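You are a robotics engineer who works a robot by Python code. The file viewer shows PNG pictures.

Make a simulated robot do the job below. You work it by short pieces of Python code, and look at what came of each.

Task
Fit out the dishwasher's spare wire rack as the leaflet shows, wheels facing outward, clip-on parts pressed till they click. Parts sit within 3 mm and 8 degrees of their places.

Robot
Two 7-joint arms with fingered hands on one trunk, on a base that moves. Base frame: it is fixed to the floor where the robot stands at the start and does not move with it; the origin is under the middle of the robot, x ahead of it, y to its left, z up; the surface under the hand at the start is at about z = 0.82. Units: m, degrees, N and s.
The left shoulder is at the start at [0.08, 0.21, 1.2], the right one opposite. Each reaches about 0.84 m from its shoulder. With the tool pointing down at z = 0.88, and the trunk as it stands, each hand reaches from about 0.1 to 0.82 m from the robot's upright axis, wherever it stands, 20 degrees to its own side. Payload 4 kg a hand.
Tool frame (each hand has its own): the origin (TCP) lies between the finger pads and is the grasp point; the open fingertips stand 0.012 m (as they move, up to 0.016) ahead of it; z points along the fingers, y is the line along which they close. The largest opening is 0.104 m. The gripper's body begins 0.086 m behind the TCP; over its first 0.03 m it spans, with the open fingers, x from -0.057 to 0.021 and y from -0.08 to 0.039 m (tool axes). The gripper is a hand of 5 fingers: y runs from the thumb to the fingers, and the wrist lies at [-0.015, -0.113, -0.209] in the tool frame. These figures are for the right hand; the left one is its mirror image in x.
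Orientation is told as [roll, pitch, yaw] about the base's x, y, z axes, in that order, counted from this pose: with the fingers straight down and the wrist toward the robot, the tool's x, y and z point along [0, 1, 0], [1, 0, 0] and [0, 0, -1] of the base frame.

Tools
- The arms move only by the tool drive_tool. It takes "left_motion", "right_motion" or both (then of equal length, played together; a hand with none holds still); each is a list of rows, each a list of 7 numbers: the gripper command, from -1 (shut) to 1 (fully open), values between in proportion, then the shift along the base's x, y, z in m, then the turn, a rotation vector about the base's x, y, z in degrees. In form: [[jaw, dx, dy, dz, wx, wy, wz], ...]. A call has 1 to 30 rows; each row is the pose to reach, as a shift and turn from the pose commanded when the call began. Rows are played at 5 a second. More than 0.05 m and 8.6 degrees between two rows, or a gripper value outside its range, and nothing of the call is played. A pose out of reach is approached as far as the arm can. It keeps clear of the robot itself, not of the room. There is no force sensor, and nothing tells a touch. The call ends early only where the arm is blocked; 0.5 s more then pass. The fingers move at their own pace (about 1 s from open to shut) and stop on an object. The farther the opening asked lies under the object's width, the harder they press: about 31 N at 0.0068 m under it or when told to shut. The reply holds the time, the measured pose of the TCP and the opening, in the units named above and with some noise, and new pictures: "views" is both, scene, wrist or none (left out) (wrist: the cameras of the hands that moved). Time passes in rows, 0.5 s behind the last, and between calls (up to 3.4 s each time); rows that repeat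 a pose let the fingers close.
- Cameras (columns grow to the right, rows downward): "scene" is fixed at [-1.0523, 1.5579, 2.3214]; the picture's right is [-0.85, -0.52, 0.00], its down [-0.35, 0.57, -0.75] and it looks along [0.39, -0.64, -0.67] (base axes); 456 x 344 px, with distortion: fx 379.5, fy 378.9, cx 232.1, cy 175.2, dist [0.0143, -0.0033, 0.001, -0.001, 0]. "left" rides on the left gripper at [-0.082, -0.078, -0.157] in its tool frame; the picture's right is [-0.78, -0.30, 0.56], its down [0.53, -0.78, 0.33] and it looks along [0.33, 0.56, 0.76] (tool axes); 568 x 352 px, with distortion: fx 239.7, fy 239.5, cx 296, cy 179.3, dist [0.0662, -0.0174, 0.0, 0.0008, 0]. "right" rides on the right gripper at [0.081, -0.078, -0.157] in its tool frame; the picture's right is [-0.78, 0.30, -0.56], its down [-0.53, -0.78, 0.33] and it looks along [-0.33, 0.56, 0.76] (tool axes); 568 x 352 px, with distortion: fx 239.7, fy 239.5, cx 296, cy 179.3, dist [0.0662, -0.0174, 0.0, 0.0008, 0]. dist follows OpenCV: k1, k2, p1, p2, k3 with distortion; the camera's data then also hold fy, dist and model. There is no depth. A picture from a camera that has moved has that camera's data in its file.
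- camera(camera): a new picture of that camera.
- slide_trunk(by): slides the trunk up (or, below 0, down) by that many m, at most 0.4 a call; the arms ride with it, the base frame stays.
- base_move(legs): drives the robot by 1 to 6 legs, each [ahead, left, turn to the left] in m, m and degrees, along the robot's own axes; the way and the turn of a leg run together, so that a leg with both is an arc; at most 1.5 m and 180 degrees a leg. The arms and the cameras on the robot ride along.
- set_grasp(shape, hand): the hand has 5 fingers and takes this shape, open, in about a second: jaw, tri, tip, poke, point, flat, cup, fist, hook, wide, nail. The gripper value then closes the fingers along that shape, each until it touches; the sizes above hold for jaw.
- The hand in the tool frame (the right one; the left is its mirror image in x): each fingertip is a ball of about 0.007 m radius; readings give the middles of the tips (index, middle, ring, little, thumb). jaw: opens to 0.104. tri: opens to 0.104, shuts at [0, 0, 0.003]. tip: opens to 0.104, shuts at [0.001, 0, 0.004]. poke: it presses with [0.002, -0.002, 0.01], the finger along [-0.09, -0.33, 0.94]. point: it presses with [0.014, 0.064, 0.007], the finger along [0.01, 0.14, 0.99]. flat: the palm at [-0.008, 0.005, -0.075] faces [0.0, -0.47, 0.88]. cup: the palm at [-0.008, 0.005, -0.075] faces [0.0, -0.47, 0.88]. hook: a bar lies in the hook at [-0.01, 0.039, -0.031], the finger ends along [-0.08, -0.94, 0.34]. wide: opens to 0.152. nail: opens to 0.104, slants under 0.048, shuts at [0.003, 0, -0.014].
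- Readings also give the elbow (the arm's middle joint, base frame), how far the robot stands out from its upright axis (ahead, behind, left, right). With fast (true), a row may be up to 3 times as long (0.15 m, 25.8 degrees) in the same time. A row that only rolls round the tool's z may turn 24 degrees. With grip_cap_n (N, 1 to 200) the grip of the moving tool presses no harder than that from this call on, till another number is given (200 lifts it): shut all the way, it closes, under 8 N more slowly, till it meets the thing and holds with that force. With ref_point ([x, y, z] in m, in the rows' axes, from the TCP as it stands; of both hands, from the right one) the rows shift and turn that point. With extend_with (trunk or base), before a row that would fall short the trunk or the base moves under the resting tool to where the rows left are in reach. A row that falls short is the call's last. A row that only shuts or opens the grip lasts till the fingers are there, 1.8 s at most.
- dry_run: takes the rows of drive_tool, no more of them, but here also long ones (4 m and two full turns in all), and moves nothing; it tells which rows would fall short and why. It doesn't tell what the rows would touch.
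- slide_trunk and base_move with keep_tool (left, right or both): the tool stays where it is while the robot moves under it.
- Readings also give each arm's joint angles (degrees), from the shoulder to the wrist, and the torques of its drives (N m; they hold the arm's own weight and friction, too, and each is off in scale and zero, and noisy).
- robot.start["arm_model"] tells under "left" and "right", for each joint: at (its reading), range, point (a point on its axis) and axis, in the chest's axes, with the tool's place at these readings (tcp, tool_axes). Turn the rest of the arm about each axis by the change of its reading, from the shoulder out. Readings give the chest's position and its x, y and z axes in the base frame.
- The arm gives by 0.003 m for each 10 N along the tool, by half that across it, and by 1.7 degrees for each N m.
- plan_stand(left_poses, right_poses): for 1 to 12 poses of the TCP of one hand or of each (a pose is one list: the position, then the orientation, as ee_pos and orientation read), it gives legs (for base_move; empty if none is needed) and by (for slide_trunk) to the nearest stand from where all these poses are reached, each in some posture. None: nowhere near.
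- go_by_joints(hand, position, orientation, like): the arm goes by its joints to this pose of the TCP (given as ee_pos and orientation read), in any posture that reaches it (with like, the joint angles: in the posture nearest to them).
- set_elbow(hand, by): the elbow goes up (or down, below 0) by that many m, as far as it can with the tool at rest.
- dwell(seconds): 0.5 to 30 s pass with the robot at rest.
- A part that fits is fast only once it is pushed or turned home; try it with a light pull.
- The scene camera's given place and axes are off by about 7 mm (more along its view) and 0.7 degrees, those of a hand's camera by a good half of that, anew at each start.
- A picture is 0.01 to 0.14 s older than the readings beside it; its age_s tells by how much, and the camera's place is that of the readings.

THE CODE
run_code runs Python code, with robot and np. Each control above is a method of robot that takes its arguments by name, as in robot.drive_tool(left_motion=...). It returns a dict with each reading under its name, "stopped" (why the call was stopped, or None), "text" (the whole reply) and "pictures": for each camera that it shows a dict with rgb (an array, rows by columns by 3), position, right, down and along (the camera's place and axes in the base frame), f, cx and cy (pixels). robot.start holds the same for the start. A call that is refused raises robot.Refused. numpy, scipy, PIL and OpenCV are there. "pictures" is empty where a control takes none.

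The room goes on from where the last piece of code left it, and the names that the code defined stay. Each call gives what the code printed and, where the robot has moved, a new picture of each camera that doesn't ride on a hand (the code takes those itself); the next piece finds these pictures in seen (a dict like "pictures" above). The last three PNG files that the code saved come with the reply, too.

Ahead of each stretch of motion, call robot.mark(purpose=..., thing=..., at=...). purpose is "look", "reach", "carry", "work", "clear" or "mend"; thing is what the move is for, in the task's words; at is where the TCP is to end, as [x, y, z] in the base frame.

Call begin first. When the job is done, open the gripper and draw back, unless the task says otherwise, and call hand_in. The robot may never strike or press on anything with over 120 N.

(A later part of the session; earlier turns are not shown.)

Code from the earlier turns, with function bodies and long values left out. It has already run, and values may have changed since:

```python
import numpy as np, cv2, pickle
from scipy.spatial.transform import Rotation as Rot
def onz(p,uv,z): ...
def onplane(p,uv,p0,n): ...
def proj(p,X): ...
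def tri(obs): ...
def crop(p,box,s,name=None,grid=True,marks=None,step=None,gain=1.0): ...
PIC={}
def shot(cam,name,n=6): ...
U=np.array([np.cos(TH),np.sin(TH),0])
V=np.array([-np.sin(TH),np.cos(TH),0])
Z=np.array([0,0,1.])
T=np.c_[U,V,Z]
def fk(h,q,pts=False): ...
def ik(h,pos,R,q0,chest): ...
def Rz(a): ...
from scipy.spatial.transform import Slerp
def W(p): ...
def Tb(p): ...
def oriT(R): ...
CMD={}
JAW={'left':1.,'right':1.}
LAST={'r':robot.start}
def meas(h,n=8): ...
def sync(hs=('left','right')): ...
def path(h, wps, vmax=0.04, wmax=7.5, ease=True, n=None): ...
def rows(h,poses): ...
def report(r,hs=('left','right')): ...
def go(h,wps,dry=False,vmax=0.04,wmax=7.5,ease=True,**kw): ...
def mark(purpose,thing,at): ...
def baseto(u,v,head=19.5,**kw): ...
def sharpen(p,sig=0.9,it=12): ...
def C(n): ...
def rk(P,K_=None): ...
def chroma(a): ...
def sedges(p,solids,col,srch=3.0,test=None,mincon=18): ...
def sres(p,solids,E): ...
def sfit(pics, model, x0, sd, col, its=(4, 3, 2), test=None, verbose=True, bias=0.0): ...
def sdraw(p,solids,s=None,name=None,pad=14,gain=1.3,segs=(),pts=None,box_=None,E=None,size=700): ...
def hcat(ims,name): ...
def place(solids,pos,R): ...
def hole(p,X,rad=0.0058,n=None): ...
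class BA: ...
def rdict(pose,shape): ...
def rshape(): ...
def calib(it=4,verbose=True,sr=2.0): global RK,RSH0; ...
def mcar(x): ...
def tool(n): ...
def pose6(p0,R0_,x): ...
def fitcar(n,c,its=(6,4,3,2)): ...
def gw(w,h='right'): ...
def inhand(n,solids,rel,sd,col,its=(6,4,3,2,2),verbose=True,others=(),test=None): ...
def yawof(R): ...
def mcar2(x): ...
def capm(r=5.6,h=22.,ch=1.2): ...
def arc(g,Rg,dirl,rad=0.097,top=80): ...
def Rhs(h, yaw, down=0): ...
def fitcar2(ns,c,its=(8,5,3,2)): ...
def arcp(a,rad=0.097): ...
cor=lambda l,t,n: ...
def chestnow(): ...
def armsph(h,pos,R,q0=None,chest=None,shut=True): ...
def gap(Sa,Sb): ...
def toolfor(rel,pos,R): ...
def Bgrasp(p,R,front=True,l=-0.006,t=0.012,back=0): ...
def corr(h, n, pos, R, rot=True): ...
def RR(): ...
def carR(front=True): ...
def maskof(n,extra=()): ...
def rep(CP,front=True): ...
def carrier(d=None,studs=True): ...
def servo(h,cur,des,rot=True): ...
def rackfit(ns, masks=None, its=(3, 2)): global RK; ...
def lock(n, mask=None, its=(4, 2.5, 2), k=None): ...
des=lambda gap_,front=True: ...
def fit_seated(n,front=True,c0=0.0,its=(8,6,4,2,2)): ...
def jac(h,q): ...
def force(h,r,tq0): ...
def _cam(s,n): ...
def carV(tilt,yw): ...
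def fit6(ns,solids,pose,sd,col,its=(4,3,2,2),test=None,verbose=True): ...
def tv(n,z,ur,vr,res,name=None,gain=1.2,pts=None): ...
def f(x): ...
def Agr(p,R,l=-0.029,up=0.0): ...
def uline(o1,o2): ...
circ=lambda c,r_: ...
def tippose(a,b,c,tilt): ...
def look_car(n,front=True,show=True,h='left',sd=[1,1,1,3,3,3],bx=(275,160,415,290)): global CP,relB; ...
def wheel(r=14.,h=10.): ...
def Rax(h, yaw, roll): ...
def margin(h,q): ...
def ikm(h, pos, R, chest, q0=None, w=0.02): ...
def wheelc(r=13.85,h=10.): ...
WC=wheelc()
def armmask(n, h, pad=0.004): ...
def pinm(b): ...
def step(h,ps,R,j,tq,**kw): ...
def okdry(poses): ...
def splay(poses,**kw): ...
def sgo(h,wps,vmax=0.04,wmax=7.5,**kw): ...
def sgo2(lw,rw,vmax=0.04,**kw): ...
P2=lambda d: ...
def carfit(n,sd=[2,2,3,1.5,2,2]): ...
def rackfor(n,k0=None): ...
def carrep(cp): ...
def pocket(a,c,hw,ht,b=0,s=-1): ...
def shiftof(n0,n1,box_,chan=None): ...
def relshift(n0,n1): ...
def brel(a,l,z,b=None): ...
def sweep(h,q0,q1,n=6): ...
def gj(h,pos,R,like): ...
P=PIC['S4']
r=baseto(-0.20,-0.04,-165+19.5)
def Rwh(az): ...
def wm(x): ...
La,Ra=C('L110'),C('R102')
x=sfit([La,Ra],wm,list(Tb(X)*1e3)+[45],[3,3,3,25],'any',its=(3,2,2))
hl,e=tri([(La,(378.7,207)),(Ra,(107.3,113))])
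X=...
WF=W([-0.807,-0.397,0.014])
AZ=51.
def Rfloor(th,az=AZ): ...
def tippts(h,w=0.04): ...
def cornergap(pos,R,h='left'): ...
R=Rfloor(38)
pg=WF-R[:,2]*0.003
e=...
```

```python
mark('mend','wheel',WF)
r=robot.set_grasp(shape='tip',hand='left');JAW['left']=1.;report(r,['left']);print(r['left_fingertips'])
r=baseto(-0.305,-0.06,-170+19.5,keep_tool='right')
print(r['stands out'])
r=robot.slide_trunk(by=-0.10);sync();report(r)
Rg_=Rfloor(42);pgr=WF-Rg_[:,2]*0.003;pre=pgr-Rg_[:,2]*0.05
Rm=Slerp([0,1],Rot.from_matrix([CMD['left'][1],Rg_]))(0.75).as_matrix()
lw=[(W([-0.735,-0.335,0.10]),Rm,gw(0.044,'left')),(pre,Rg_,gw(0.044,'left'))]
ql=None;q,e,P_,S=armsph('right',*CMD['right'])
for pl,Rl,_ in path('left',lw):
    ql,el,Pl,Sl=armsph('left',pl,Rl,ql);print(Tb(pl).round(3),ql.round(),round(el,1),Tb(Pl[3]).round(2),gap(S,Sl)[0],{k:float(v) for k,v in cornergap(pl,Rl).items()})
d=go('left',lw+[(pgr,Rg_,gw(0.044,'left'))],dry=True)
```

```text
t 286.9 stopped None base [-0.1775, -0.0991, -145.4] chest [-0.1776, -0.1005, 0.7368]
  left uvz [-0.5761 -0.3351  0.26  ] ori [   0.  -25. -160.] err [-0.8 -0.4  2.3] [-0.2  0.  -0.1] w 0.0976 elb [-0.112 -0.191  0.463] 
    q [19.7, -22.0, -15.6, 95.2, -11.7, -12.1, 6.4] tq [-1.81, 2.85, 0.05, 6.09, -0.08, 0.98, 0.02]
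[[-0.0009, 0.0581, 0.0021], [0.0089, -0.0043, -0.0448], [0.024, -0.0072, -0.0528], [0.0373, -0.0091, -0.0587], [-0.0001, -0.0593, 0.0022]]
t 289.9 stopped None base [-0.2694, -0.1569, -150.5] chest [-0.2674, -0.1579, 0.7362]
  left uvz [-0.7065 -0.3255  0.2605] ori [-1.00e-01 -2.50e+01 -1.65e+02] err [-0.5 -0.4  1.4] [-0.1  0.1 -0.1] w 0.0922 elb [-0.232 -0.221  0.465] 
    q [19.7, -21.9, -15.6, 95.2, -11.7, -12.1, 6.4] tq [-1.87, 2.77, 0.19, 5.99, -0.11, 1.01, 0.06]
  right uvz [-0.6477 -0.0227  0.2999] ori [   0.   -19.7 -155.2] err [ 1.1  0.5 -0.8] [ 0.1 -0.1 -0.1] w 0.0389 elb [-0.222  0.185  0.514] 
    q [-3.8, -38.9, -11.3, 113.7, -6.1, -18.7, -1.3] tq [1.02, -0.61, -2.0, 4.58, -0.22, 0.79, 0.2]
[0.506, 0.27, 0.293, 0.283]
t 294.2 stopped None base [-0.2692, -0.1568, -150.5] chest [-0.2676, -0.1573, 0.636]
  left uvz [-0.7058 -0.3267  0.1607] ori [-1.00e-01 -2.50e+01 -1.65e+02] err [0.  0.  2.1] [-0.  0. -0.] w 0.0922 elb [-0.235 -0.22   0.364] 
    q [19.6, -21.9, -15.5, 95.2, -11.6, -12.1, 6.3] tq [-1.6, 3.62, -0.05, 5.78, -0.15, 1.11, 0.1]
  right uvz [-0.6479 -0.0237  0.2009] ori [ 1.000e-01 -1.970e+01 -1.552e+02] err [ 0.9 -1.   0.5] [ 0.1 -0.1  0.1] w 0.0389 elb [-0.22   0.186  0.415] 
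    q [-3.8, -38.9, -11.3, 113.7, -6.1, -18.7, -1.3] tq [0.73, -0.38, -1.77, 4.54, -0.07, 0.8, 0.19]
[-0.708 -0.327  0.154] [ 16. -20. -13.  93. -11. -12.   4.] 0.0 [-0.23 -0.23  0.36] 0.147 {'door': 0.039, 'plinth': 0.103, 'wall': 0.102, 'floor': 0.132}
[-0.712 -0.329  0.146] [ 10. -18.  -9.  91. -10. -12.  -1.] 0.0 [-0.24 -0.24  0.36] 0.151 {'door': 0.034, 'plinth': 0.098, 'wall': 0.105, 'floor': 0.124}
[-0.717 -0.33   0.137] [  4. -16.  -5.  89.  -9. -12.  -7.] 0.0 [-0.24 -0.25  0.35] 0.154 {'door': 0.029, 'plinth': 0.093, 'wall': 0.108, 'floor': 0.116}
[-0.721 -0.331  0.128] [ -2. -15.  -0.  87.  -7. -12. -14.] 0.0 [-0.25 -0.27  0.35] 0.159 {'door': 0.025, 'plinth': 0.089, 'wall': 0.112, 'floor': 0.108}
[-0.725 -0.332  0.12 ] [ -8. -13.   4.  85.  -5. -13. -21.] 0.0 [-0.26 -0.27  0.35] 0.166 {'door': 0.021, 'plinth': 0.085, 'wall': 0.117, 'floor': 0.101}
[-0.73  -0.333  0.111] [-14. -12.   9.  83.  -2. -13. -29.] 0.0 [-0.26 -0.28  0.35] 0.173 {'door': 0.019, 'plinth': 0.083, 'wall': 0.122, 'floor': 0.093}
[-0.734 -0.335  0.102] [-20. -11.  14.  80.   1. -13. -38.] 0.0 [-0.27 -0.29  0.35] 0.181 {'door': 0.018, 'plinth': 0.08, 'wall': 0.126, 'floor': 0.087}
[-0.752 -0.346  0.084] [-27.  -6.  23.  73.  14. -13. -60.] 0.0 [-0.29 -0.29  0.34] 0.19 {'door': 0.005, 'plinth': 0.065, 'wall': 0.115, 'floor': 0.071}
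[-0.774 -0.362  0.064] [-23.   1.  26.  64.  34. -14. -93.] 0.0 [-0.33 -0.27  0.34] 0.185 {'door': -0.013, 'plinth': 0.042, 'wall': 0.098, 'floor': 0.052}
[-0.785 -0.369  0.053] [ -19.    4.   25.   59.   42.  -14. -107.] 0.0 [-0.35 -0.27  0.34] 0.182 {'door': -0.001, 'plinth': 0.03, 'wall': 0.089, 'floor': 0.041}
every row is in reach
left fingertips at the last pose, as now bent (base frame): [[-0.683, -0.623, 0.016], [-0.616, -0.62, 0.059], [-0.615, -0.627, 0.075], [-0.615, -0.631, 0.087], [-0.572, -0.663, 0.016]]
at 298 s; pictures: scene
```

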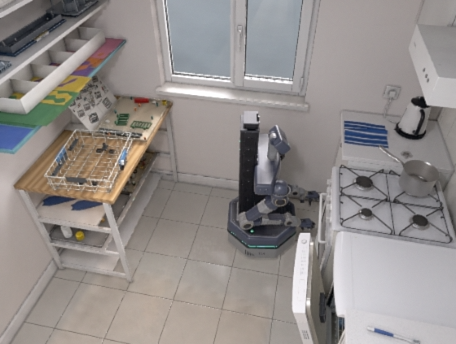

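```python
ax=Rwh(AZ)[:,2];pre=pgr+ax*0.05+Z*0.012;jo=gw(0.046,'left')
lw=[(W([-0.705,-0.32,0.075]),Rm,jo),(pgr+ax*0.095+Z*0.02,Rg_,jo),(pre,Rg_,jo)]
ql=None
for pl,Rl,_ in path('left',lw):
    ql,el,Pl,Sl=armsph('left',pl,Rl,ql);g=cornergap(pl,Rl);assert min(g.values())>0.008,(g,Tb(pl))
r=sgo('left',lw);print(r['left_fingertips'])
shot('left','L111');shot('right','R103')
crop(PIC['L111'],(0,0,568,352),2,'b.png',grid=False,gain=1.4);crop(PIC['R103'],(0,0,568,352),2,'a.png',grid=False,gain=1.4)
```

```text
Traceback (most recent call last):
  File "code184", line 6, in <module>
    r=sgo('left',lw);print(r['left_fingertips'])
  File "code125", line 7, in sgo
    def sgo(h,wps,vmax=0.04,wmax=7.5,**kw): return splay({h:path(h,wps,vmax,wmax)},**kw)
                                                   ~~~~~^^^^^^^^^^^^^^^^^^^^^^^^^^^^^^^^
  File "code125", line 6, in splay
    okdry(poses);return play(poses,**kw)
    ~~~~~^^^^^^^
  File "code125", line 4, in okdry
    if 'every row is in reach' not in t: raise RuntimeError(t[:700])
                                         ^^^^^^^^^^^^^^^^^^^^^^^^^^^
RuntimeError: left hand would fall short: row 11 (row 11: joint 1 at its end (1 is at the shoulder); short by 0.011 m and 0.0 degrees; another posture of the arm reaches the last pose; with extend_with the robot looks for a place from which the rows are in reach)
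left fingertips at the last pose, as now bent (base frame): [[-0.666, -0.576, 0.028], [-0.599, -0.572, 0.071], [-0.598, -0.579, 0.087], [-0.598, -0.584, 0.099], [-0.555, -0.616, 0.028]]
at 300 s; pictures: scene
```

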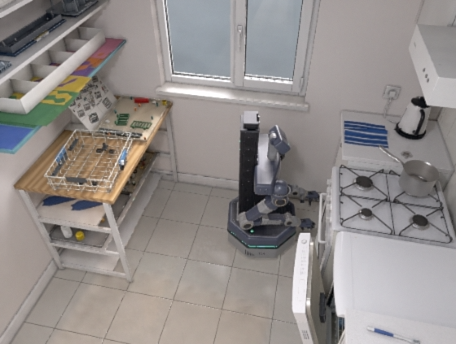

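```python
SL=Slerp([0,1],Rot.from_matrix([CMD['left'][1],Rg_]))
def trial(h,wps):
    t=robot.dry_run(**{h+'_motion':rows(h,path(h,wps))})['text'];return t.split('\n')[0][:150]
cands={}
for f,p1 in[(0.0,(-0.73,-0.33,0.05)),(0.3,(-0.73,-0.33,0.05)),(0.3,(-0.72,-0.30,0.05)),(0.5,(-0.73,-0.30,0.05)),(0.5,(-0.735,-0.34,0.06)),(0.75,(-0.73,-0.31,0.06)),(0.15,(-0.74,-0.32,0.04))]:
    w=[(W(p1),SL(f).as_matrix(),jo),(pre,Rg_,jo)]
    g=min(min(cornergap(pl,Rl).values()) for pl,Rl,_ in path('left',w))
    cands[(f,p1)]=w;print(f,p1,g,trial('left',w+[(pgr,Rg_,jo)]))
```

```text
0.0 (-0.73, -0.33, 0.05) 0.015 left hand would fall short: row 12, 13, 14 (row 12: joint 1 at its end (1 is at the shoulder); short by 0.006 m and 6.0 degrees; another posture of th
0.3 (-0.73, -0.33, 0.05) 0.016 left hand would fall short: row 10, 11, 12 (row 10: joint 1 at its end (1 is at the shoulder); short by 0.007 m and 6.0 degrees; another posture of th
0.3 (-0.72, -0.3, 0.05) 0.016 left hand would fall short: row 10, 11, 12 (row 10: joint 1 at its end (1 is at the shoulder); short by 0.01 m and 5.0 degrees; another posture of the
0.5 (-0.73, -0.3, 0.05) 0.016 left hand would fall short: row 9, 10, 11 (row 9: joint 1 at its end (1 is at the shoulder); short by 0.008 m and 3.0 degrees; another posture of the 
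0.5 (-0.735, -0.34, 0.06) 0.013 left hand would fall short: row 9, 10, 11 (row 9: joint 1 at its end (1 is at the shoulder); short by 0.005 m and 3.0 degrees; another posture of the 
0.75 (-0.73, -0.31, 0.06) 0.016 left hand would fall short: row 9, 10, 11 (row 9: joint 1 at its end (1 is at the shoulder); short by 0.004 m and 1.0 degrees; another posture of the 
0.15 (-0.74, -0.32, 0.04) 0.016 left hand would fall short: row 11, 12, 13 (row 11: joint 1 at its end (1 is at the shoulder); short by 0.007 m and 6.0 degrees; another posture of th
at 303 s; pictures: scene
```

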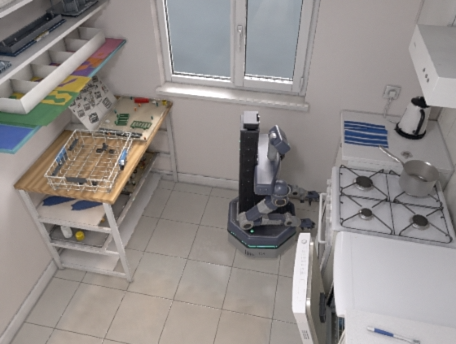

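```python
ch=chestnow();q0=np.array(LAST['r']['left_joint angles'])
def sweepgap(q0,q1):
    G=[];zs=[];ev=[]
    for t in np.linspace(0,1,15):
        tcp,R,P=fk('left',q0+(q1-q0)*t,True);pos=ch[1]@tcp+ch[0];G.append(list(cornergap(pos,ch[1]@R).values()));zs.append(pos[2]);ev.append(Tb(ch[1]@P[3]+ch[0])[1])
    return np.min(G,0),round(min(zs),3),round(min(ev),3)
for d,zz in[(0.05,0.012),(0.06,0.03)]:
  tg=pgr+ax*d+Z*zz
  for like in([20,5,-20,55,-90,8,40],[20,10,-40,55,-40,-5,-10],[0,5,0,55,40,-12,-100],[20,5,-20,55,0,-10,-50],[40,10,-50,55,0,-10,-50]):
    q1,e,P_=ik('left',tg,Rg_,like,ch);print(d,q1.round(),round(e,2),sweepgap(q0,q1))
```

```text
0.05 [  12.    4.  -13.   54. -127.    7.   68.] 0.03 (array([-0.004,  0.041,  0.088,  0.016]), np.float64(0.028), np.float64(-0.283))
0.05 [ 62.  11. -80.  54. -28.  -4. -13.] 0.01 (array([-0.015,  0.017,  0.102,  0.016]), np.float64(0.028), np.float64(-0.337))
0.05 [   3.    4.   -3.   54.   54.   -8. -115.] 0.01 (array([0.01 , 0.041, 0.102, 0.016]), np.float64(0.028), np.float64(-0.279))
0.05 [ 56.   8. -68.  54.  13.  -4. -61.] 0.03 (array([-0.013,  0.029,  0.102,  0.016]), np.float64(0.028), np.float64(-0.317))
0.05 [ 57.   9. -71.  54.   6.  -4. -53.] 0.01 (array([-0.014,  0.027,  0.102,  0.016]), np.float64(0.028), np.float64(-0.321))
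0.06 [  17.    1.  -18.   61. -147.   10.   88.] 0.04 (array([-0.011,  0.047,  0.091,  0.034]), np.float64(0.046), np.float64(-0.277))
0.06 [ 36.   1. -37.  61.  31. -10. -90.] 0.06 (array([-0.004,  0.047,  0.104,  0.034]), np.float64(0.046), np.float64(-0.279))
0.06 [ -1.   1.   0.  61.  33. -10. -93.] 0.0 (array([0.004, 0.047, 0.104, 0.034]), np.float64(0.046), np.float64(-0.276))
0.06 [ 22.   1. -23.  61.  32. -10. -92.] 0.03 (array([0.001, 0.047, 0.104, 0.034]), np.float64(0.046), np.float64(-0.277))
0.06 [ 49.   1. -51.  61.  30.  -9. -89.] 0.03 (array([-0.008,  0.047,  0.104,  0.034]), np.float64(0.046), np.float64(-0.281))
at 303 s; pictures: none, as the robot has not moved
```

```python
lw=[(W([-0.705,-0.32,0.075]),Rm,jo),(pgr+ax*0.10+Z*0.02,Rg_,jo)]
r=sgo('left',lw);print(r['left_fingertips'])
shot('left','L111');shot('right','R103')
crop(PIC['L111'],(0,0,568,352),2,'b.png',grid=False,gain=1.4);crop(PIC['R103'],(0,0,568,352),2,'a.png',grid=False,gain=1.4)
ch=chestnow();q0=np.array(LAST['r']['left_joint angles'])
print(trial('left',[(pre,Rg_,jo),(pgr,Rg_,jo)]))
tg=pgr+ax*0.04+Z*0.012
for like in(np.r_[10,5,-10,55,q0[4:]],np.r_[-20,5,20,55,q0[4:]],np.r_[40,5,-40,55,q0[4:]]):
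    q1,e,P_=ik('left',tg,Rg_,like,ch);print(q1.round(),round(e,2),sweepgap(q0,q1))
```

```text
t 309.6 stopped None base [-0.2692, -0.1568, -150.5] chest [-0.2677, -0.1575, 0.6362]
  left uvz [-0.7426 -0.3158  0.0386] ori [ 41.9   0.  141. ] err [0.2 1.9 2.4] [ 0.1 -0.1 -0. ] w 0.0453 elb [-0.319 -0.359  0.347] 
    q [-92.1, -13.7, 60.8, 63.8, -54.4, -14.5, 21.9] tq [-1.78, 0.31, 1.55, 5.17, -0.41, 0.11, 0.1]
[[0.0004, 0.0303, 0.004], [0.0087, -0.0036, -0.0476], [0.0249, -0.0062, -0.0546], [0.0363, -0.0081, -0.0619], [0.0001, -0.0314, 0.003]]
left hand would fall short: row 2, 3, 4 (row 2: joint 1 at its end (1 is at the shoulder); short by 0.011 m and 0.0 degrees; another posture of the ar
[   3.    5.   -1.   52. -121.    9.   60.] 0.04 (array([0.021, 0.035, 0.094, 0.006]), np.float64(0.017), np.float64(-0.356))
[ -21.    6.   28.   52. -119.   11.   53.] 0.03 (array([0.021, 0.035, 0.094, 0.013]), np.float64(0.024), np.float64(-0.356))
[  22.    6.  -24.   52. -125.    7.   67.] 0.05 (array([0.021, 0.035, 0.094, 0.002]), np.float64(0.014), np.float64(-0.356))
at 310 s; pictures: scene, b.png, a.png
```

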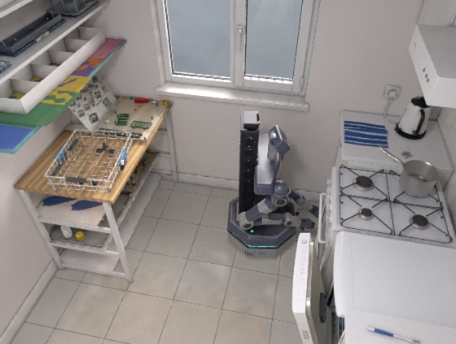

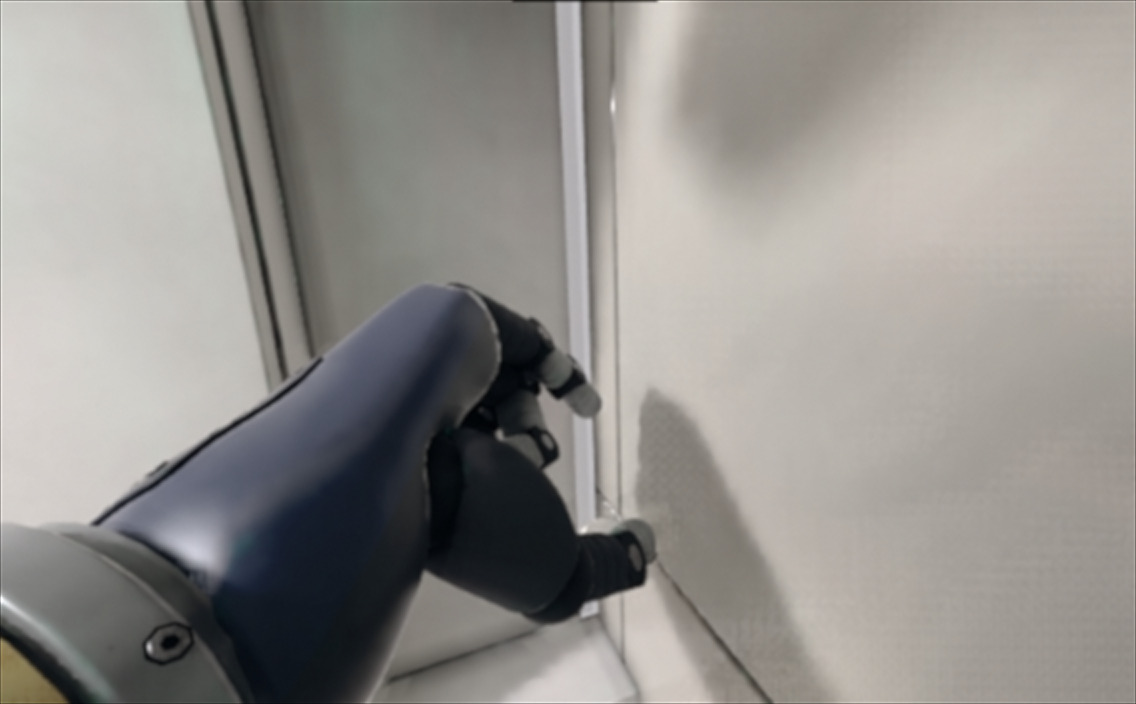

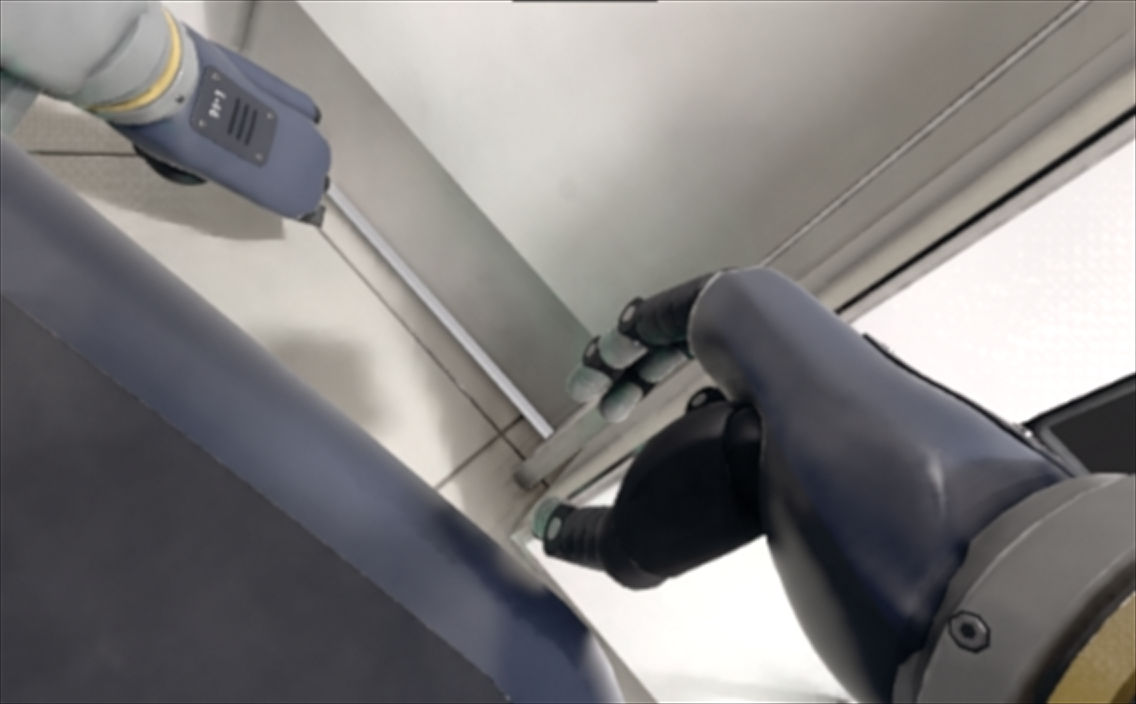

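```python
tg=pgr+ax*0.04+Z*0.016
q1,e,P_=ik('left',tg,Rg_,[-21,6,28,52,-119,11,53],ch);print(q1.round(),sweepgap(q0,q1))
r=gj('left',tg,Rg_,q1)
shot('left','L112');shot('right','R104')
crop(sharpen(PIC['L112']),(240,160,380,320),6,'b.png',gain=1.3,marks=proj(C('L112'),WF))
print(trial('left',[(pgr,Rg_,jo)]))
```

```text
[ -22.    5.   29.   54. -123.   11.   57.] (array([0.018, 0.035, 0.094, 0.017]), np.float64(0.029), np.float64(-0.356))
Traceback (most recent call last):
  File "code188", line 3, in <module>
    r=gj('left',tg,Rg_,q1)
  File "code178", line 2, in gj
    r=robot.go_by_joints(hand=h,position=[float(x) for x in pos],orientation=[float(x) for x in R2ori(R)],like=[float(x) for x in like]);sync((h,));report(r,[h]);return r
Refused: it found no way there; nothing moved
at 310 s; pictures: scene
```

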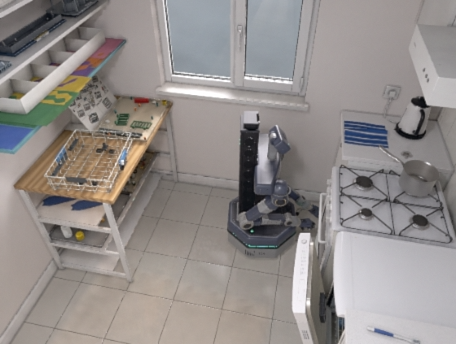

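```python
r=robot.set_elbow(hand='left',by=-0.03);report(r,['left'])
print(trial('left',[(pre,Rg_,jo),(pgr,Rg_,jo)]))
print(robot.dry_run(left_motion=rows('left',path('left',[(pre,Rg_,jo),(pgr,Rg_,jo)])))['text'])
```

```text
t 310.1 stopped None base [-0.2692, -0.1568, -150.5] chest [-0.2677, -0.1575, 0.6362]
  left uvz [-0.743  -0.3157  0.0388] ori [ 4.19e+01 -1.00e-01  1.41e+02] err [-0.2  2.   2.6] [ 0.1  0.  -0. ] w 0.0454 elb [-0.319 -0.359  0.347] 
    q [-92.0, -13.7, 60.9, 63.8, -54.5, -14.3, 22.0] tq [-1.62, 0.85, 1.43, 5.53, -0.32, 0.04, 0.11]
left hand would fall short: row 2, 3, 4 (row 2: joint 1 at its end (1 is at the shoulder); short by 0.011 m and 0.0 degrees; another posture of the ar
left hand would fall short: row 2, 3, 4 (row 2: joint 1 at its end (1 is at the shoulder); short by 0.011 m and 0.0 degrees; another posture of the arm reaches the last pose; with extend_with the robot looks for a place from which the rows are in reach)
left fingertips at the last pose, as now bent (base frame): [[-0.657, -0.634, 0.015], [-0.616, -0.62, 0.059], [-0.615, -0.627, 0.075], [-0.615, -0.63, 0.088], [-0.599, -0.654, 0.015]]
at 310 s; pictures: scene
```

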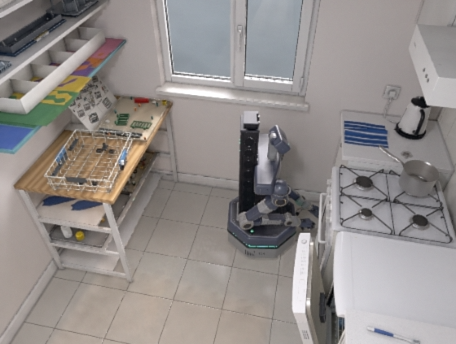

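```python
pl,Rl=meas('left');d=-ax*0.08
print({k:float(v) for k,v in cornergap(pl+d,Rl).items()},{k:float(v) for k,v in cornergap(pl+d*0.6,Rl).items()})
x,y,hd=LAST['r']['robot x, y, heading'];b=Tb([x,y,0])+Tb(d)
r=baseto(b[0],b[1],hd)
shot('left','L112');shot('right','R104')
crop(sharpen(PIC['L112']),(240,160,380,320),6,'b.png',gain=1.3,marks=proj(C('L112'),WF))
print(trial('left',[(pgr,Rg_,jo)]),Tb(pgr-CMD['left'][0]))
```

```text
{'door': 0.006, 'plinth': 0.022, 'wall': 0.08, 'floor': 0.026} {'door': 0.015, 'plinth': 0.042, 'wall': 0.105, 'floor': 0.026}
t 312.1 stopped None base [-0.2939, -0.2344, -150.8] chest [-0.294, -0.2325, 0.636]
  left uvz [-0.7946 -0.377   0.0384] ori [ 4.190e+01 -1.000e-01  1.409e+02] err [-1.1  1.4  0.8] [ 0.  -0.1 -0.1] w 0.0454 elb [-0.373 -0.431  0.352] 
    q [-96.9, -16.0, 61.4, 63.9, -55.6, -16.5, 27.5] tq [-2.15, 0.26, 1.84, 4.84, -0.48, -0.04, 0.07]
  right uvz [-0.6981 -0.0842  0.2005] ori [   0.   -19.7 -155.3] err [ 1.6 -0.6  1.2] [-0. -0. -0.] w 0.0389 elb [-0.274  0.128  0.415] 
    q [-3.8, -38.9, -11.3, 113.6, -6.1, -18.7, -1.3] tq [0.54, -0.55, -1.58, 4.77, -0.08, 0.71, 0.2]
every row is in reach [-0.01217222 -0.01710499 -0.02140511]
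at 312 s; pictures: scene, b.png
```

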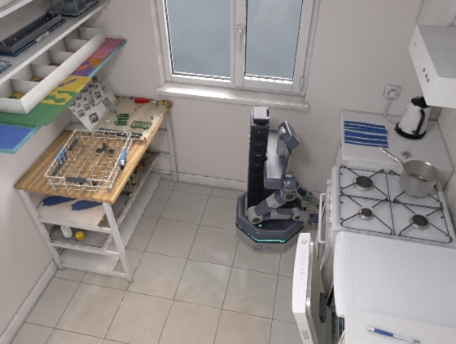

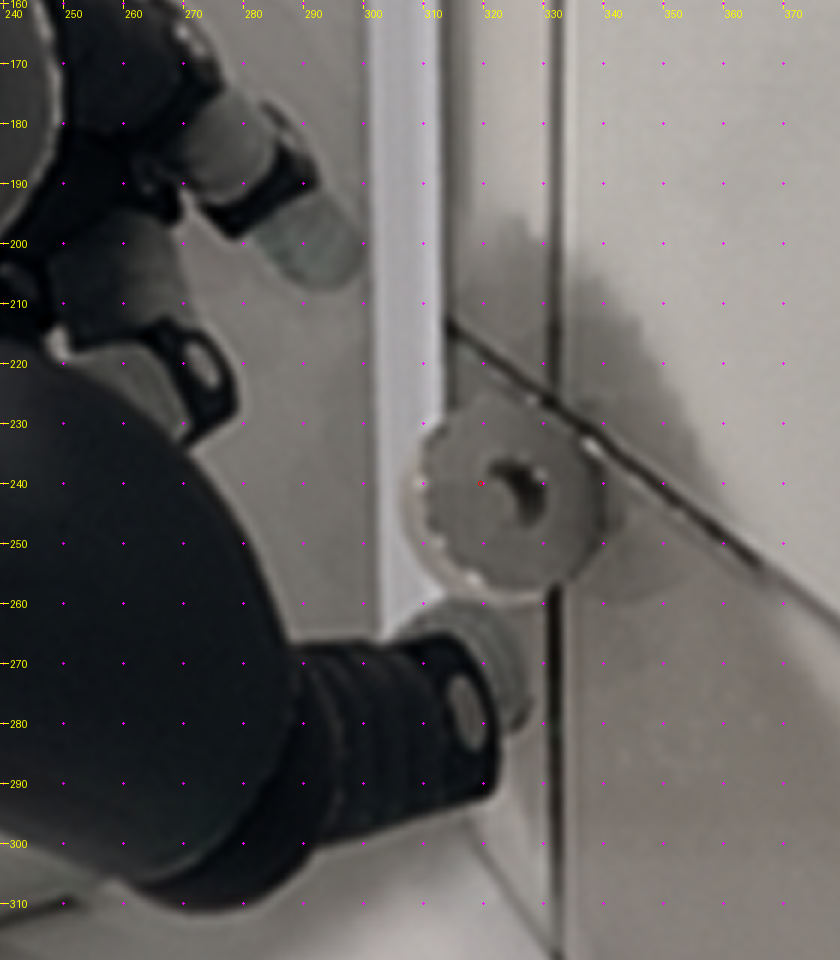

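```python
X,e=tri([(C('L110'),(384.2,204.7)),(C('R102'),(116.3,119.2))]);print('tile',Tb(X),e)
X3,e=tri([(C('L110'),(384.2,204.7)),(C('R102'),(116.3,119.2)),(C('L112'),(331.7,227.5))]);print('tile3',Tb(X3),e)
print(Tb(onz(C('L112'),(331.7,227.5),0.0)),Tb(onz(C('L112'),(331.7,227.5),X[2])))
h=hole(C('L112'),onplane(C('L112'),(325,241.5),WF+ax*0.005,ax),0.0065,ax);print(h)
g=Tb(onplane(C('L112'),(323,243),WF,ax))*1e3
x1=sfit([C('L112')],wm,list(g)+[51],[3,3,2,6],'any',its=(3,2,2),test=lambda p,q,ci,co:True)
x2=sfit([C('L112'),C('L110'),C('R102')],wm,list(g)+[51],[3,3,3,10],'any',its=(3,2,2))
tp,tR=tool('L112');print(Tb(tp),[ (tR.T@(W(xx[:3]*1e-3)-tp)*1e3).round(1) for xx in(x1,x2)])
hcat([sdraw(sharpen(C('L112')),wm(xx),gain=1.6,pad=10) for xx in(x1,x2)],'a.png')
```

```text
tile [-0.82328971 -0.39263858 -0.01069314] [[-0.4, -0.6], [-0.5, 0.5]]
tile3 [-0.8202898  -0.39174502 -0.00673098] [[-0.9, -0.7], [-1.3, -0.3], [1.0, -2.8]]
[-0.81029117 -0.38906002  0.        ] [-0.8290117  -0.39908746 -0.01069314]
(np.float64(326.7621553637439), np.float64(240.95215107034088))
n [60] med 0.27 x [-800.8  -396.96   13.31   46.33] sd [0.92 0.58 0.47 2.59]
n [63, 28, 23] med 0.44 x [-802.64 -397.83   12.61   43.95] sd [0.62 0.41 0.35 2.99]
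[-0.79356448 -0.37833497  0.03763454] [array([-2.1, -6.1, 30.8]), array([-1.2, -5.3, 32.6])]
at 312 s; pictures: a.png
```

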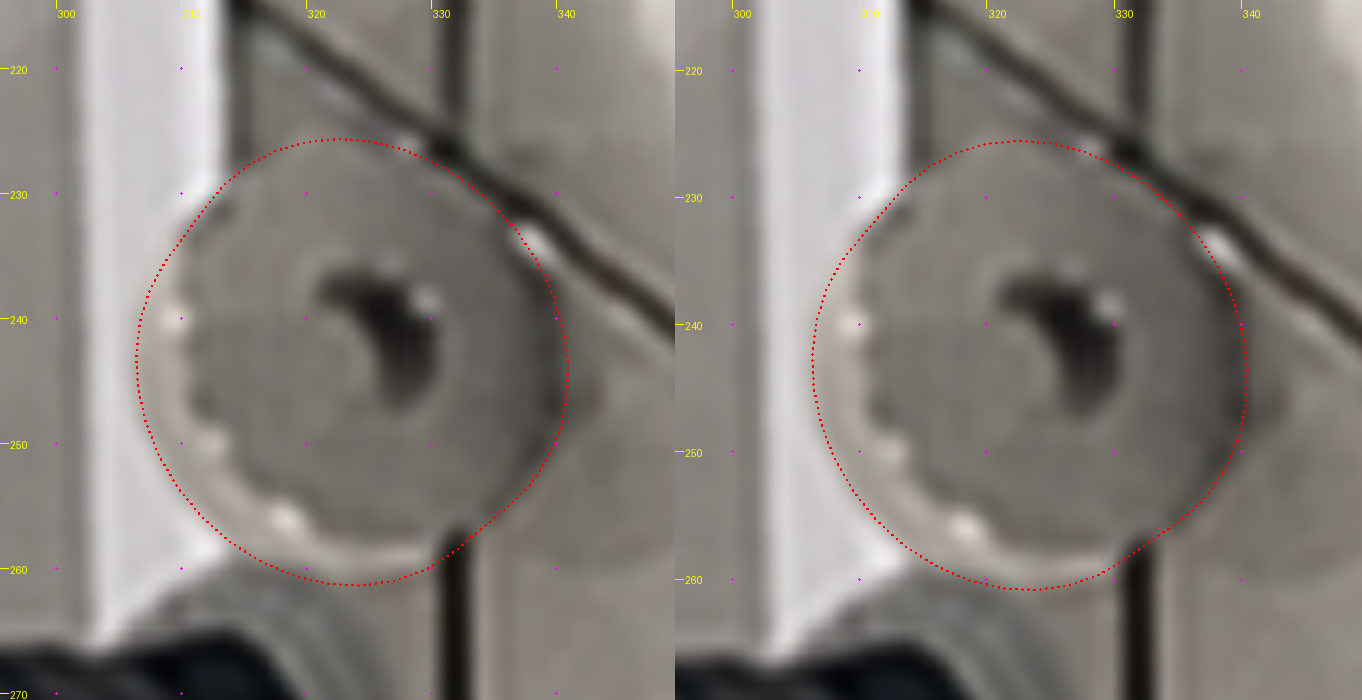

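```python
AZ=47.;ax=Rwh(AZ)[:,2];WF=W([-0.802,-0.3975,0.013]);Rg_=Rfloor(42,AZ)
tp,tR=tool('L112');off=CMD['left'][0]-tp
pgr=WF-Rg_[:,2]*0.0035+ax*0.0005+Z*0.0005+off
mid=CMD['left'][0]*0.5+pgr*0.5+Rg_[:,1]*-0.003
r=splay({'left':[(mid*0.5+CMD['left'][0]*0.5,Rg_,jo),(mid,Rg_,jo),(mid*0.3+pgr*0.7,Rg_,jo),(pgr,Rg_,jo)]})
shot('left','L113');tp,tR=tool('L113');print(Tb(tp))
x1=sfit([C('L113')],wm,list(Tb(WF)*1e3)+[47],[3,3,2,6],'any',its=(3,2,2));print((tR.T@(W(x1[:3]*1e-3)-tp)*1e3).round(1))
sdraw(sharpen(C('L113')),wm(x1),gain=1.8,pad=35,name='a.png',pts=tp+np.array(r['left_fingertips'])[[0,4]]@tR.T)
```

```text
t 313.2 stopped None base [-0.2939, -0.2346, -150.8] chest [-0.2941, -0.2327, 0.6359]
  left uvz [-0.8014 -0.3935  0.0162] ori [ 4.190e+01 -1.000e-01  1.369e+02] err [-1.4  1.9  0.1] [ 0.1  0.  -0.1] w 0.0455 elb [-0.377 -0.403  0.345] 
    q [-99.2, -10.8, 77.2, 55.9, -61.7, -2.5, 20.5] tq [-1.89, -0.05, 1.49, 4.88, -0.14, 0.07, 0.09]
[-0.80230814 -0.39436447  0.01608723]
n [61] med 0.27 x [-800.82 -396.85   13.26   46.72] sd [0.87 0.4  0.34 2.2 ]
[-1.3 -2.8  2.6]
at 313 s; pictures: scene, a.png
```

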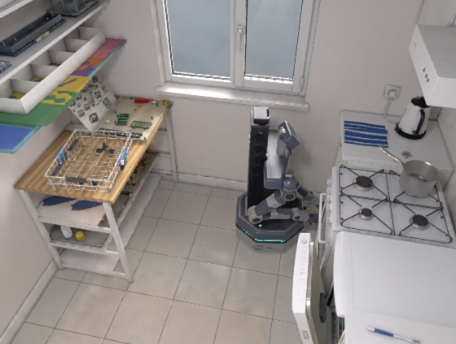

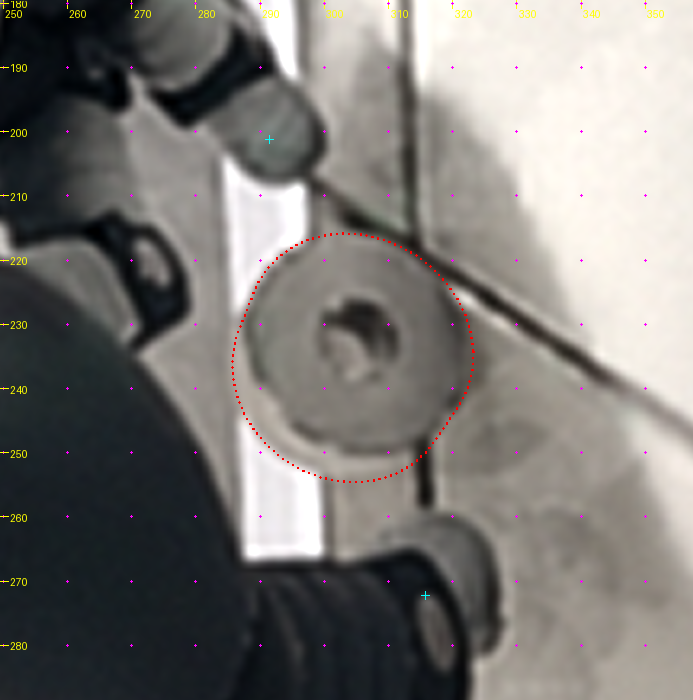

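```python
pg2=CMD['left'][0]+tR@np.array([-0.0008,-0.002,-0.0003]);jc=gw(0.015,'left')
r=splay({'left':[(pg2,Rg_,gw(0.038,'left')),(pg2,Rg_,jc),(pg2,Rg_,jc),(pg2,Rg_,jc)]},grip_cap_n=8);print(r['left_fingertips'])
shot('left','L114');tp,tR=tool('L114')
relW=(np.array([0,0,0.003]),tR.T@Rwh(AZ))
relW=inhand('L114',WC,relW,[2,2,2,6,6,0.01],'any',its=(3,2,2));print((relW[0]*1e3).round(1),relW[1][:,2].round(3),Tb(LAST['pose'][0]))
sdraw(sharpen(C('L114')),place(WC,*LAST['pose']),gain=1.8,pad=35,name='a.png',pts=tp+np.array(r['left_fingertips'])[[0,4]]@tR.T)
```

```text
t 314.9 stopped None base [-0.2939, -0.2345, -150.8] chest [-0.2941, -0.2326, 0.6359]
  left uvz [-0.7991 -0.3948  0.0156] ori [ 41.9  -0.2 136.9] err [-1.1  1.4 -0.2] [ 0.2  0.1 -0.1] w 0.0266 elb [-0.376 -0.4    0.34 ] 
    q [-96.7, -10.6, 75.6, 56.1, -62.2, -2.0, 20.2] tq [-2.01, 0.05, 1.38, 5.03, -0.1, 0.02, 0.1]
[[0.0006, 0.0187, 0.0044], [0.0091, -0.0035, -0.0554], [0.0252, -0.0062, -0.0629], [0.0356, -0.0085, -0.067], [-0.0016, -0.0194, 0.0025]]
n [65] med 0.3 x [-0.39  0.09  1.   -1.56  2.53 -0.  ] sd [0.39 0.36 0.93 2.7  2.49 0.01]
[-0.7 -0.4  2.3] [-0.726  0.044 -0.687] [-0.80055642 -0.39723362  0.01307423]
at 315 s; pictures: scene, a.png
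```

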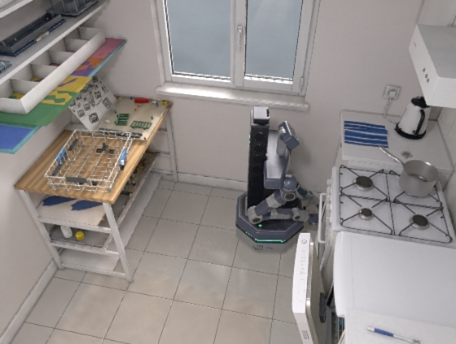

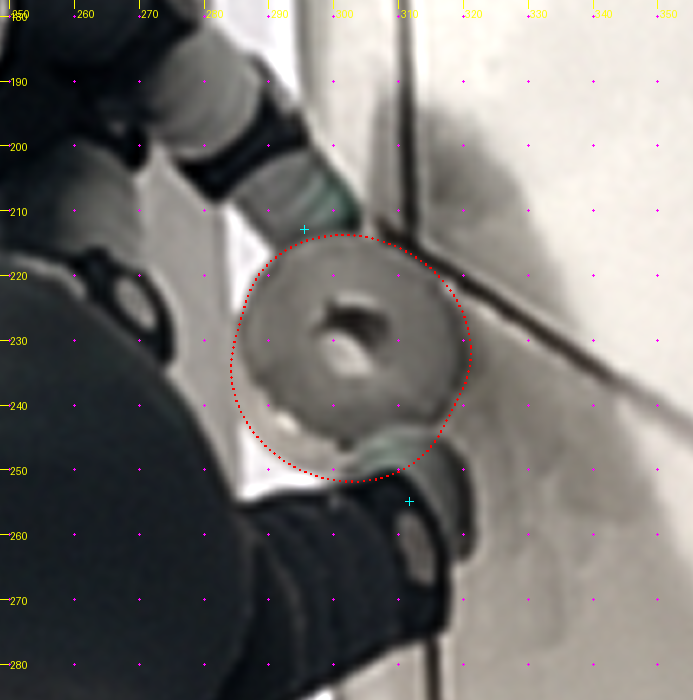

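```python
p,R=CMD['left'];mark('mend','wheel',p+ax*0.06+Z*0.02)
r=splay({'left':[(p+Z*0.005+ax*0.002,R,jc),(p+Z*0.012+ax*0.012,R,jc),(p+Z*0.016+ax*0.028,R,jc),(p+Z*0.018+ax*0.04,R,jc)]})
shot('left','L115');tp,tR=tool('L115')
relW=inhand('L115',WC,relW,[2,2,2,10,10,0.01],'any',its=(3,2,2));print((relW[0]*1e3).round(1),relW[1][:,2].round(3),r['left_fingertips'])
sdraw(sharpen(C('L115')),place(WC,*LAST['pose']),gain=1.8,pad=35,name='a.png')
```

```text
t 316.4 stopped None base [-0.2939, -0.2346, -150.8] chest [-0.294, -0.2327, 0.6359]
  left uvz [-0.7706 -0.3654  0.0356] ori [ 41.9  -0.2 136.8] err [0.2 1.5 1.8] [ 0.2  0.1 -0.2] w 0.0254 elb [-0.364 -0.447  0.357] 
    q [-88.7, -18.9, 49.5, 66.4, -61.4, -15.6, 34.0] tq [-1.81, -0.53, 1.91, 5.04, -0.22, -0.35, 0.03]
n [57] med 0.22 x [ 0.55 -0.05 -1.96 -0.76 -0.56 -0.  ] sd [0.47 0.36 0.95 2.83 3.39 0.01]
[0.7 0.1 3.7] [-0.717  0.034 -0.697] [[0.0006, 0.0187, 0.0044], [0.0079, -0.0018, -0.0587], [0.0256, -0.0044, -0.0659], [0.0373, -0.0054, -0.0711], [-0.0006, -0.0188, 0.003]]
at 316 s; pictures: scene, a.png
```

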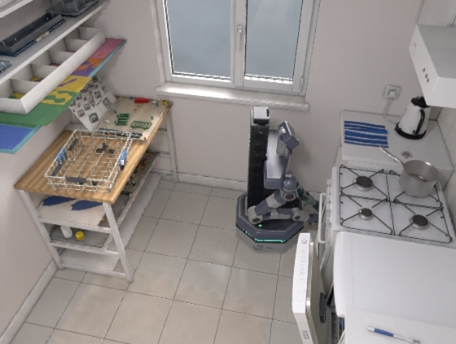

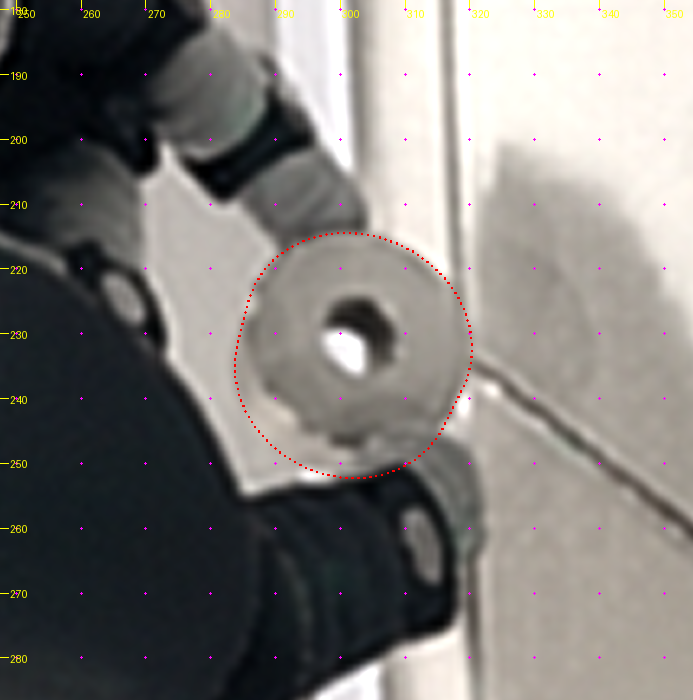

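```python
mark('mend','wheel',rk([-0.25,-0.04,0.09]))
x,y,hd=LAST['r']['robot x, y, heading']
r=baseto(-0.13,0.14,hd)
r=robot.slide_trunk(by=0.3);r=robot.slide_trunk(by=0.262);sync();report(r)
shot('left','L116')
relW=inhand('L116',WC,relW,[2,2,2,10,10,0.01],'any',its=(3,2,2));print((relW[0]*1e3).round(1),relW[1][:,2].round(3),r['left_fingertips'])
sdraw(sharpen(C('L116')),place(WC,*LAST['pose']),gain=1.2,pad=35,name='a.png')
```

```text
t 317.3 stopped stopped in leg 1: the robot was blocked; the commanded pose is now the measured one base [-0.294, -0.2345, -150.8] chest [-0.294, -0.2322, 0.636]
  left uvz [-0.7711 -0.3656  0.0353] ori [ 41.7  -0.3 137.2] err [ 2.1  0.2 -0.3] [ 0.  -0.1 -0.1] w 0.0254 elb [-0.365 -0.454  0.355] 
    q [-92.2, -20.0, 50.4, 66.3, -61.5, -17.1, 37.1] tq [-2.75, -2.05, 1.6, 4.87, -0.41, -0.21, 0.11]
  right uvz [-0.6981 -0.0842  0.2006] ori [ 1.000e-01 -1.970e+01 -1.553e+02] err [ 1.6 -0.6  1.2] [-0.1 -0.1  0. ] w 0.0389 elb [-0.272  0.124  0.416] 
    q [-3.8, -38.9, -11.3, 113.6, -6.1, -18.7, -1.3] tq [0.68, -0.53, -1.69, 4.48, -0.09, 0.77, 0.19]
t 320.0 stopped the arm was blocked; the commanded pose is now the measured one base [-0.2938, -0.2349, -150.8] chest [-0.2938, -0.2348, 0.7071]
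  left uvz [-0.7729 -0.3572  0.1098] ori [ 41.5  -0.9 137. ] err [-0.3  0.1  0.9] [ 0.1 -0.  -0.2] w 0.0244 elb [-0.366 -0.454  0.428] 
    q [-92.3, -19.9, 49.6, 67.3, -60.4, -17.8, 36.5] tq [-2.4, -1.51, 1.67, 6.18, -0.39, -0.08, 0.01]
  right uvz [-0.698  -0.0844  0.2764] ori [ 1.000e-01 -1.970e+01 -1.553e+02] err [ 1.7 -1.2 -0.6] [ 0.1 -0.1 -0.1] w 0.0389 elb [-0.276  0.123  0.487] 
    q [-3.8, -39.0, -11.3, 114.8, -5.8, -19.8, -1.7] tq [0.91, -0.88, -1.89, 4.97, -0.06, 0.68, 0.25]
n [35] med 0.27 x [ -0.19   0.23  -0.21   3.17 -14.16   0.  ] sd [0.73 0.48 1.41 5.32 4.06 0.01]
[ 1.  -0.1  3.6] [-0.738 -0.211 -0.641] [[0.0006, 0.0187, 0.0044], [0.0079, -0.0018, -0.0587], [0.0256, -0.0044, -0.0659], [0.0373, -0.0054, -0.0711], [0.0007, -0.019, 0.0029]]
at 320 s; pictures: scene, a.png
```

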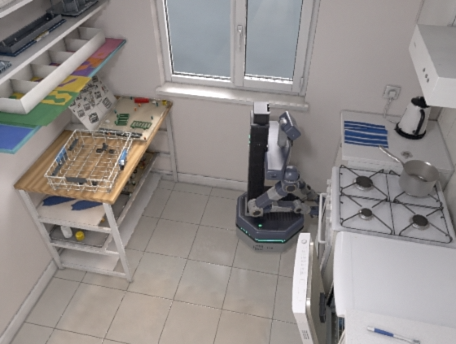

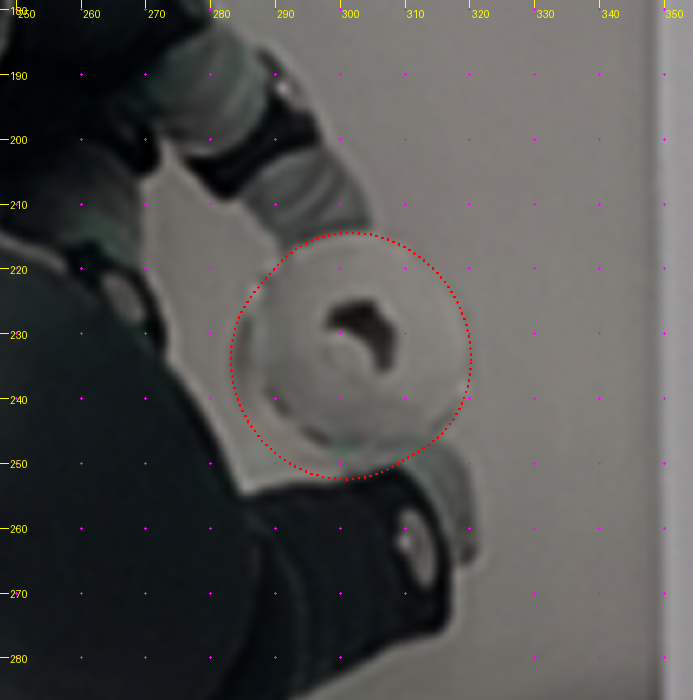

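```python
print({k:float(v) for k,v in cornergap(*CMD['left']).items()})
r=robot.set_elbow(hand='left',by=-0.03);sync(('left',));report(r,['left'])
print({k:float(v) for k,v in cornergap(*CMD['left']).items()})
```

```text
{'door': -0.012, 'plinth': 0.043, 'wall': 0.092, 'floor': 0.097}
t 321.6 stopped None base [-0.294, -0.2345, -150.8] chest [-0.2937, -0.2348, 0.7068]
  left uvz [-0.7734 -0.358   0.1096] ori [ 41.8  -1.  136.9] err [-0.1  1.5  0.3] [-0.   0.1 -0.2] w 0.0257 elb [-0.339 -0.373  0.413] 
    q [-45.8, -10.0, 27.1, 67.4, -32.4, -5.8, -15.1] tq [-2.18, 5.19, 1.61, 6.54, -0.04, 0.91, 0.06]
{'door': -0.012, 'plinth': 0.043, 'wall': 0.089, 'floor': 0.097}
at 322 s; pictures: scene
```

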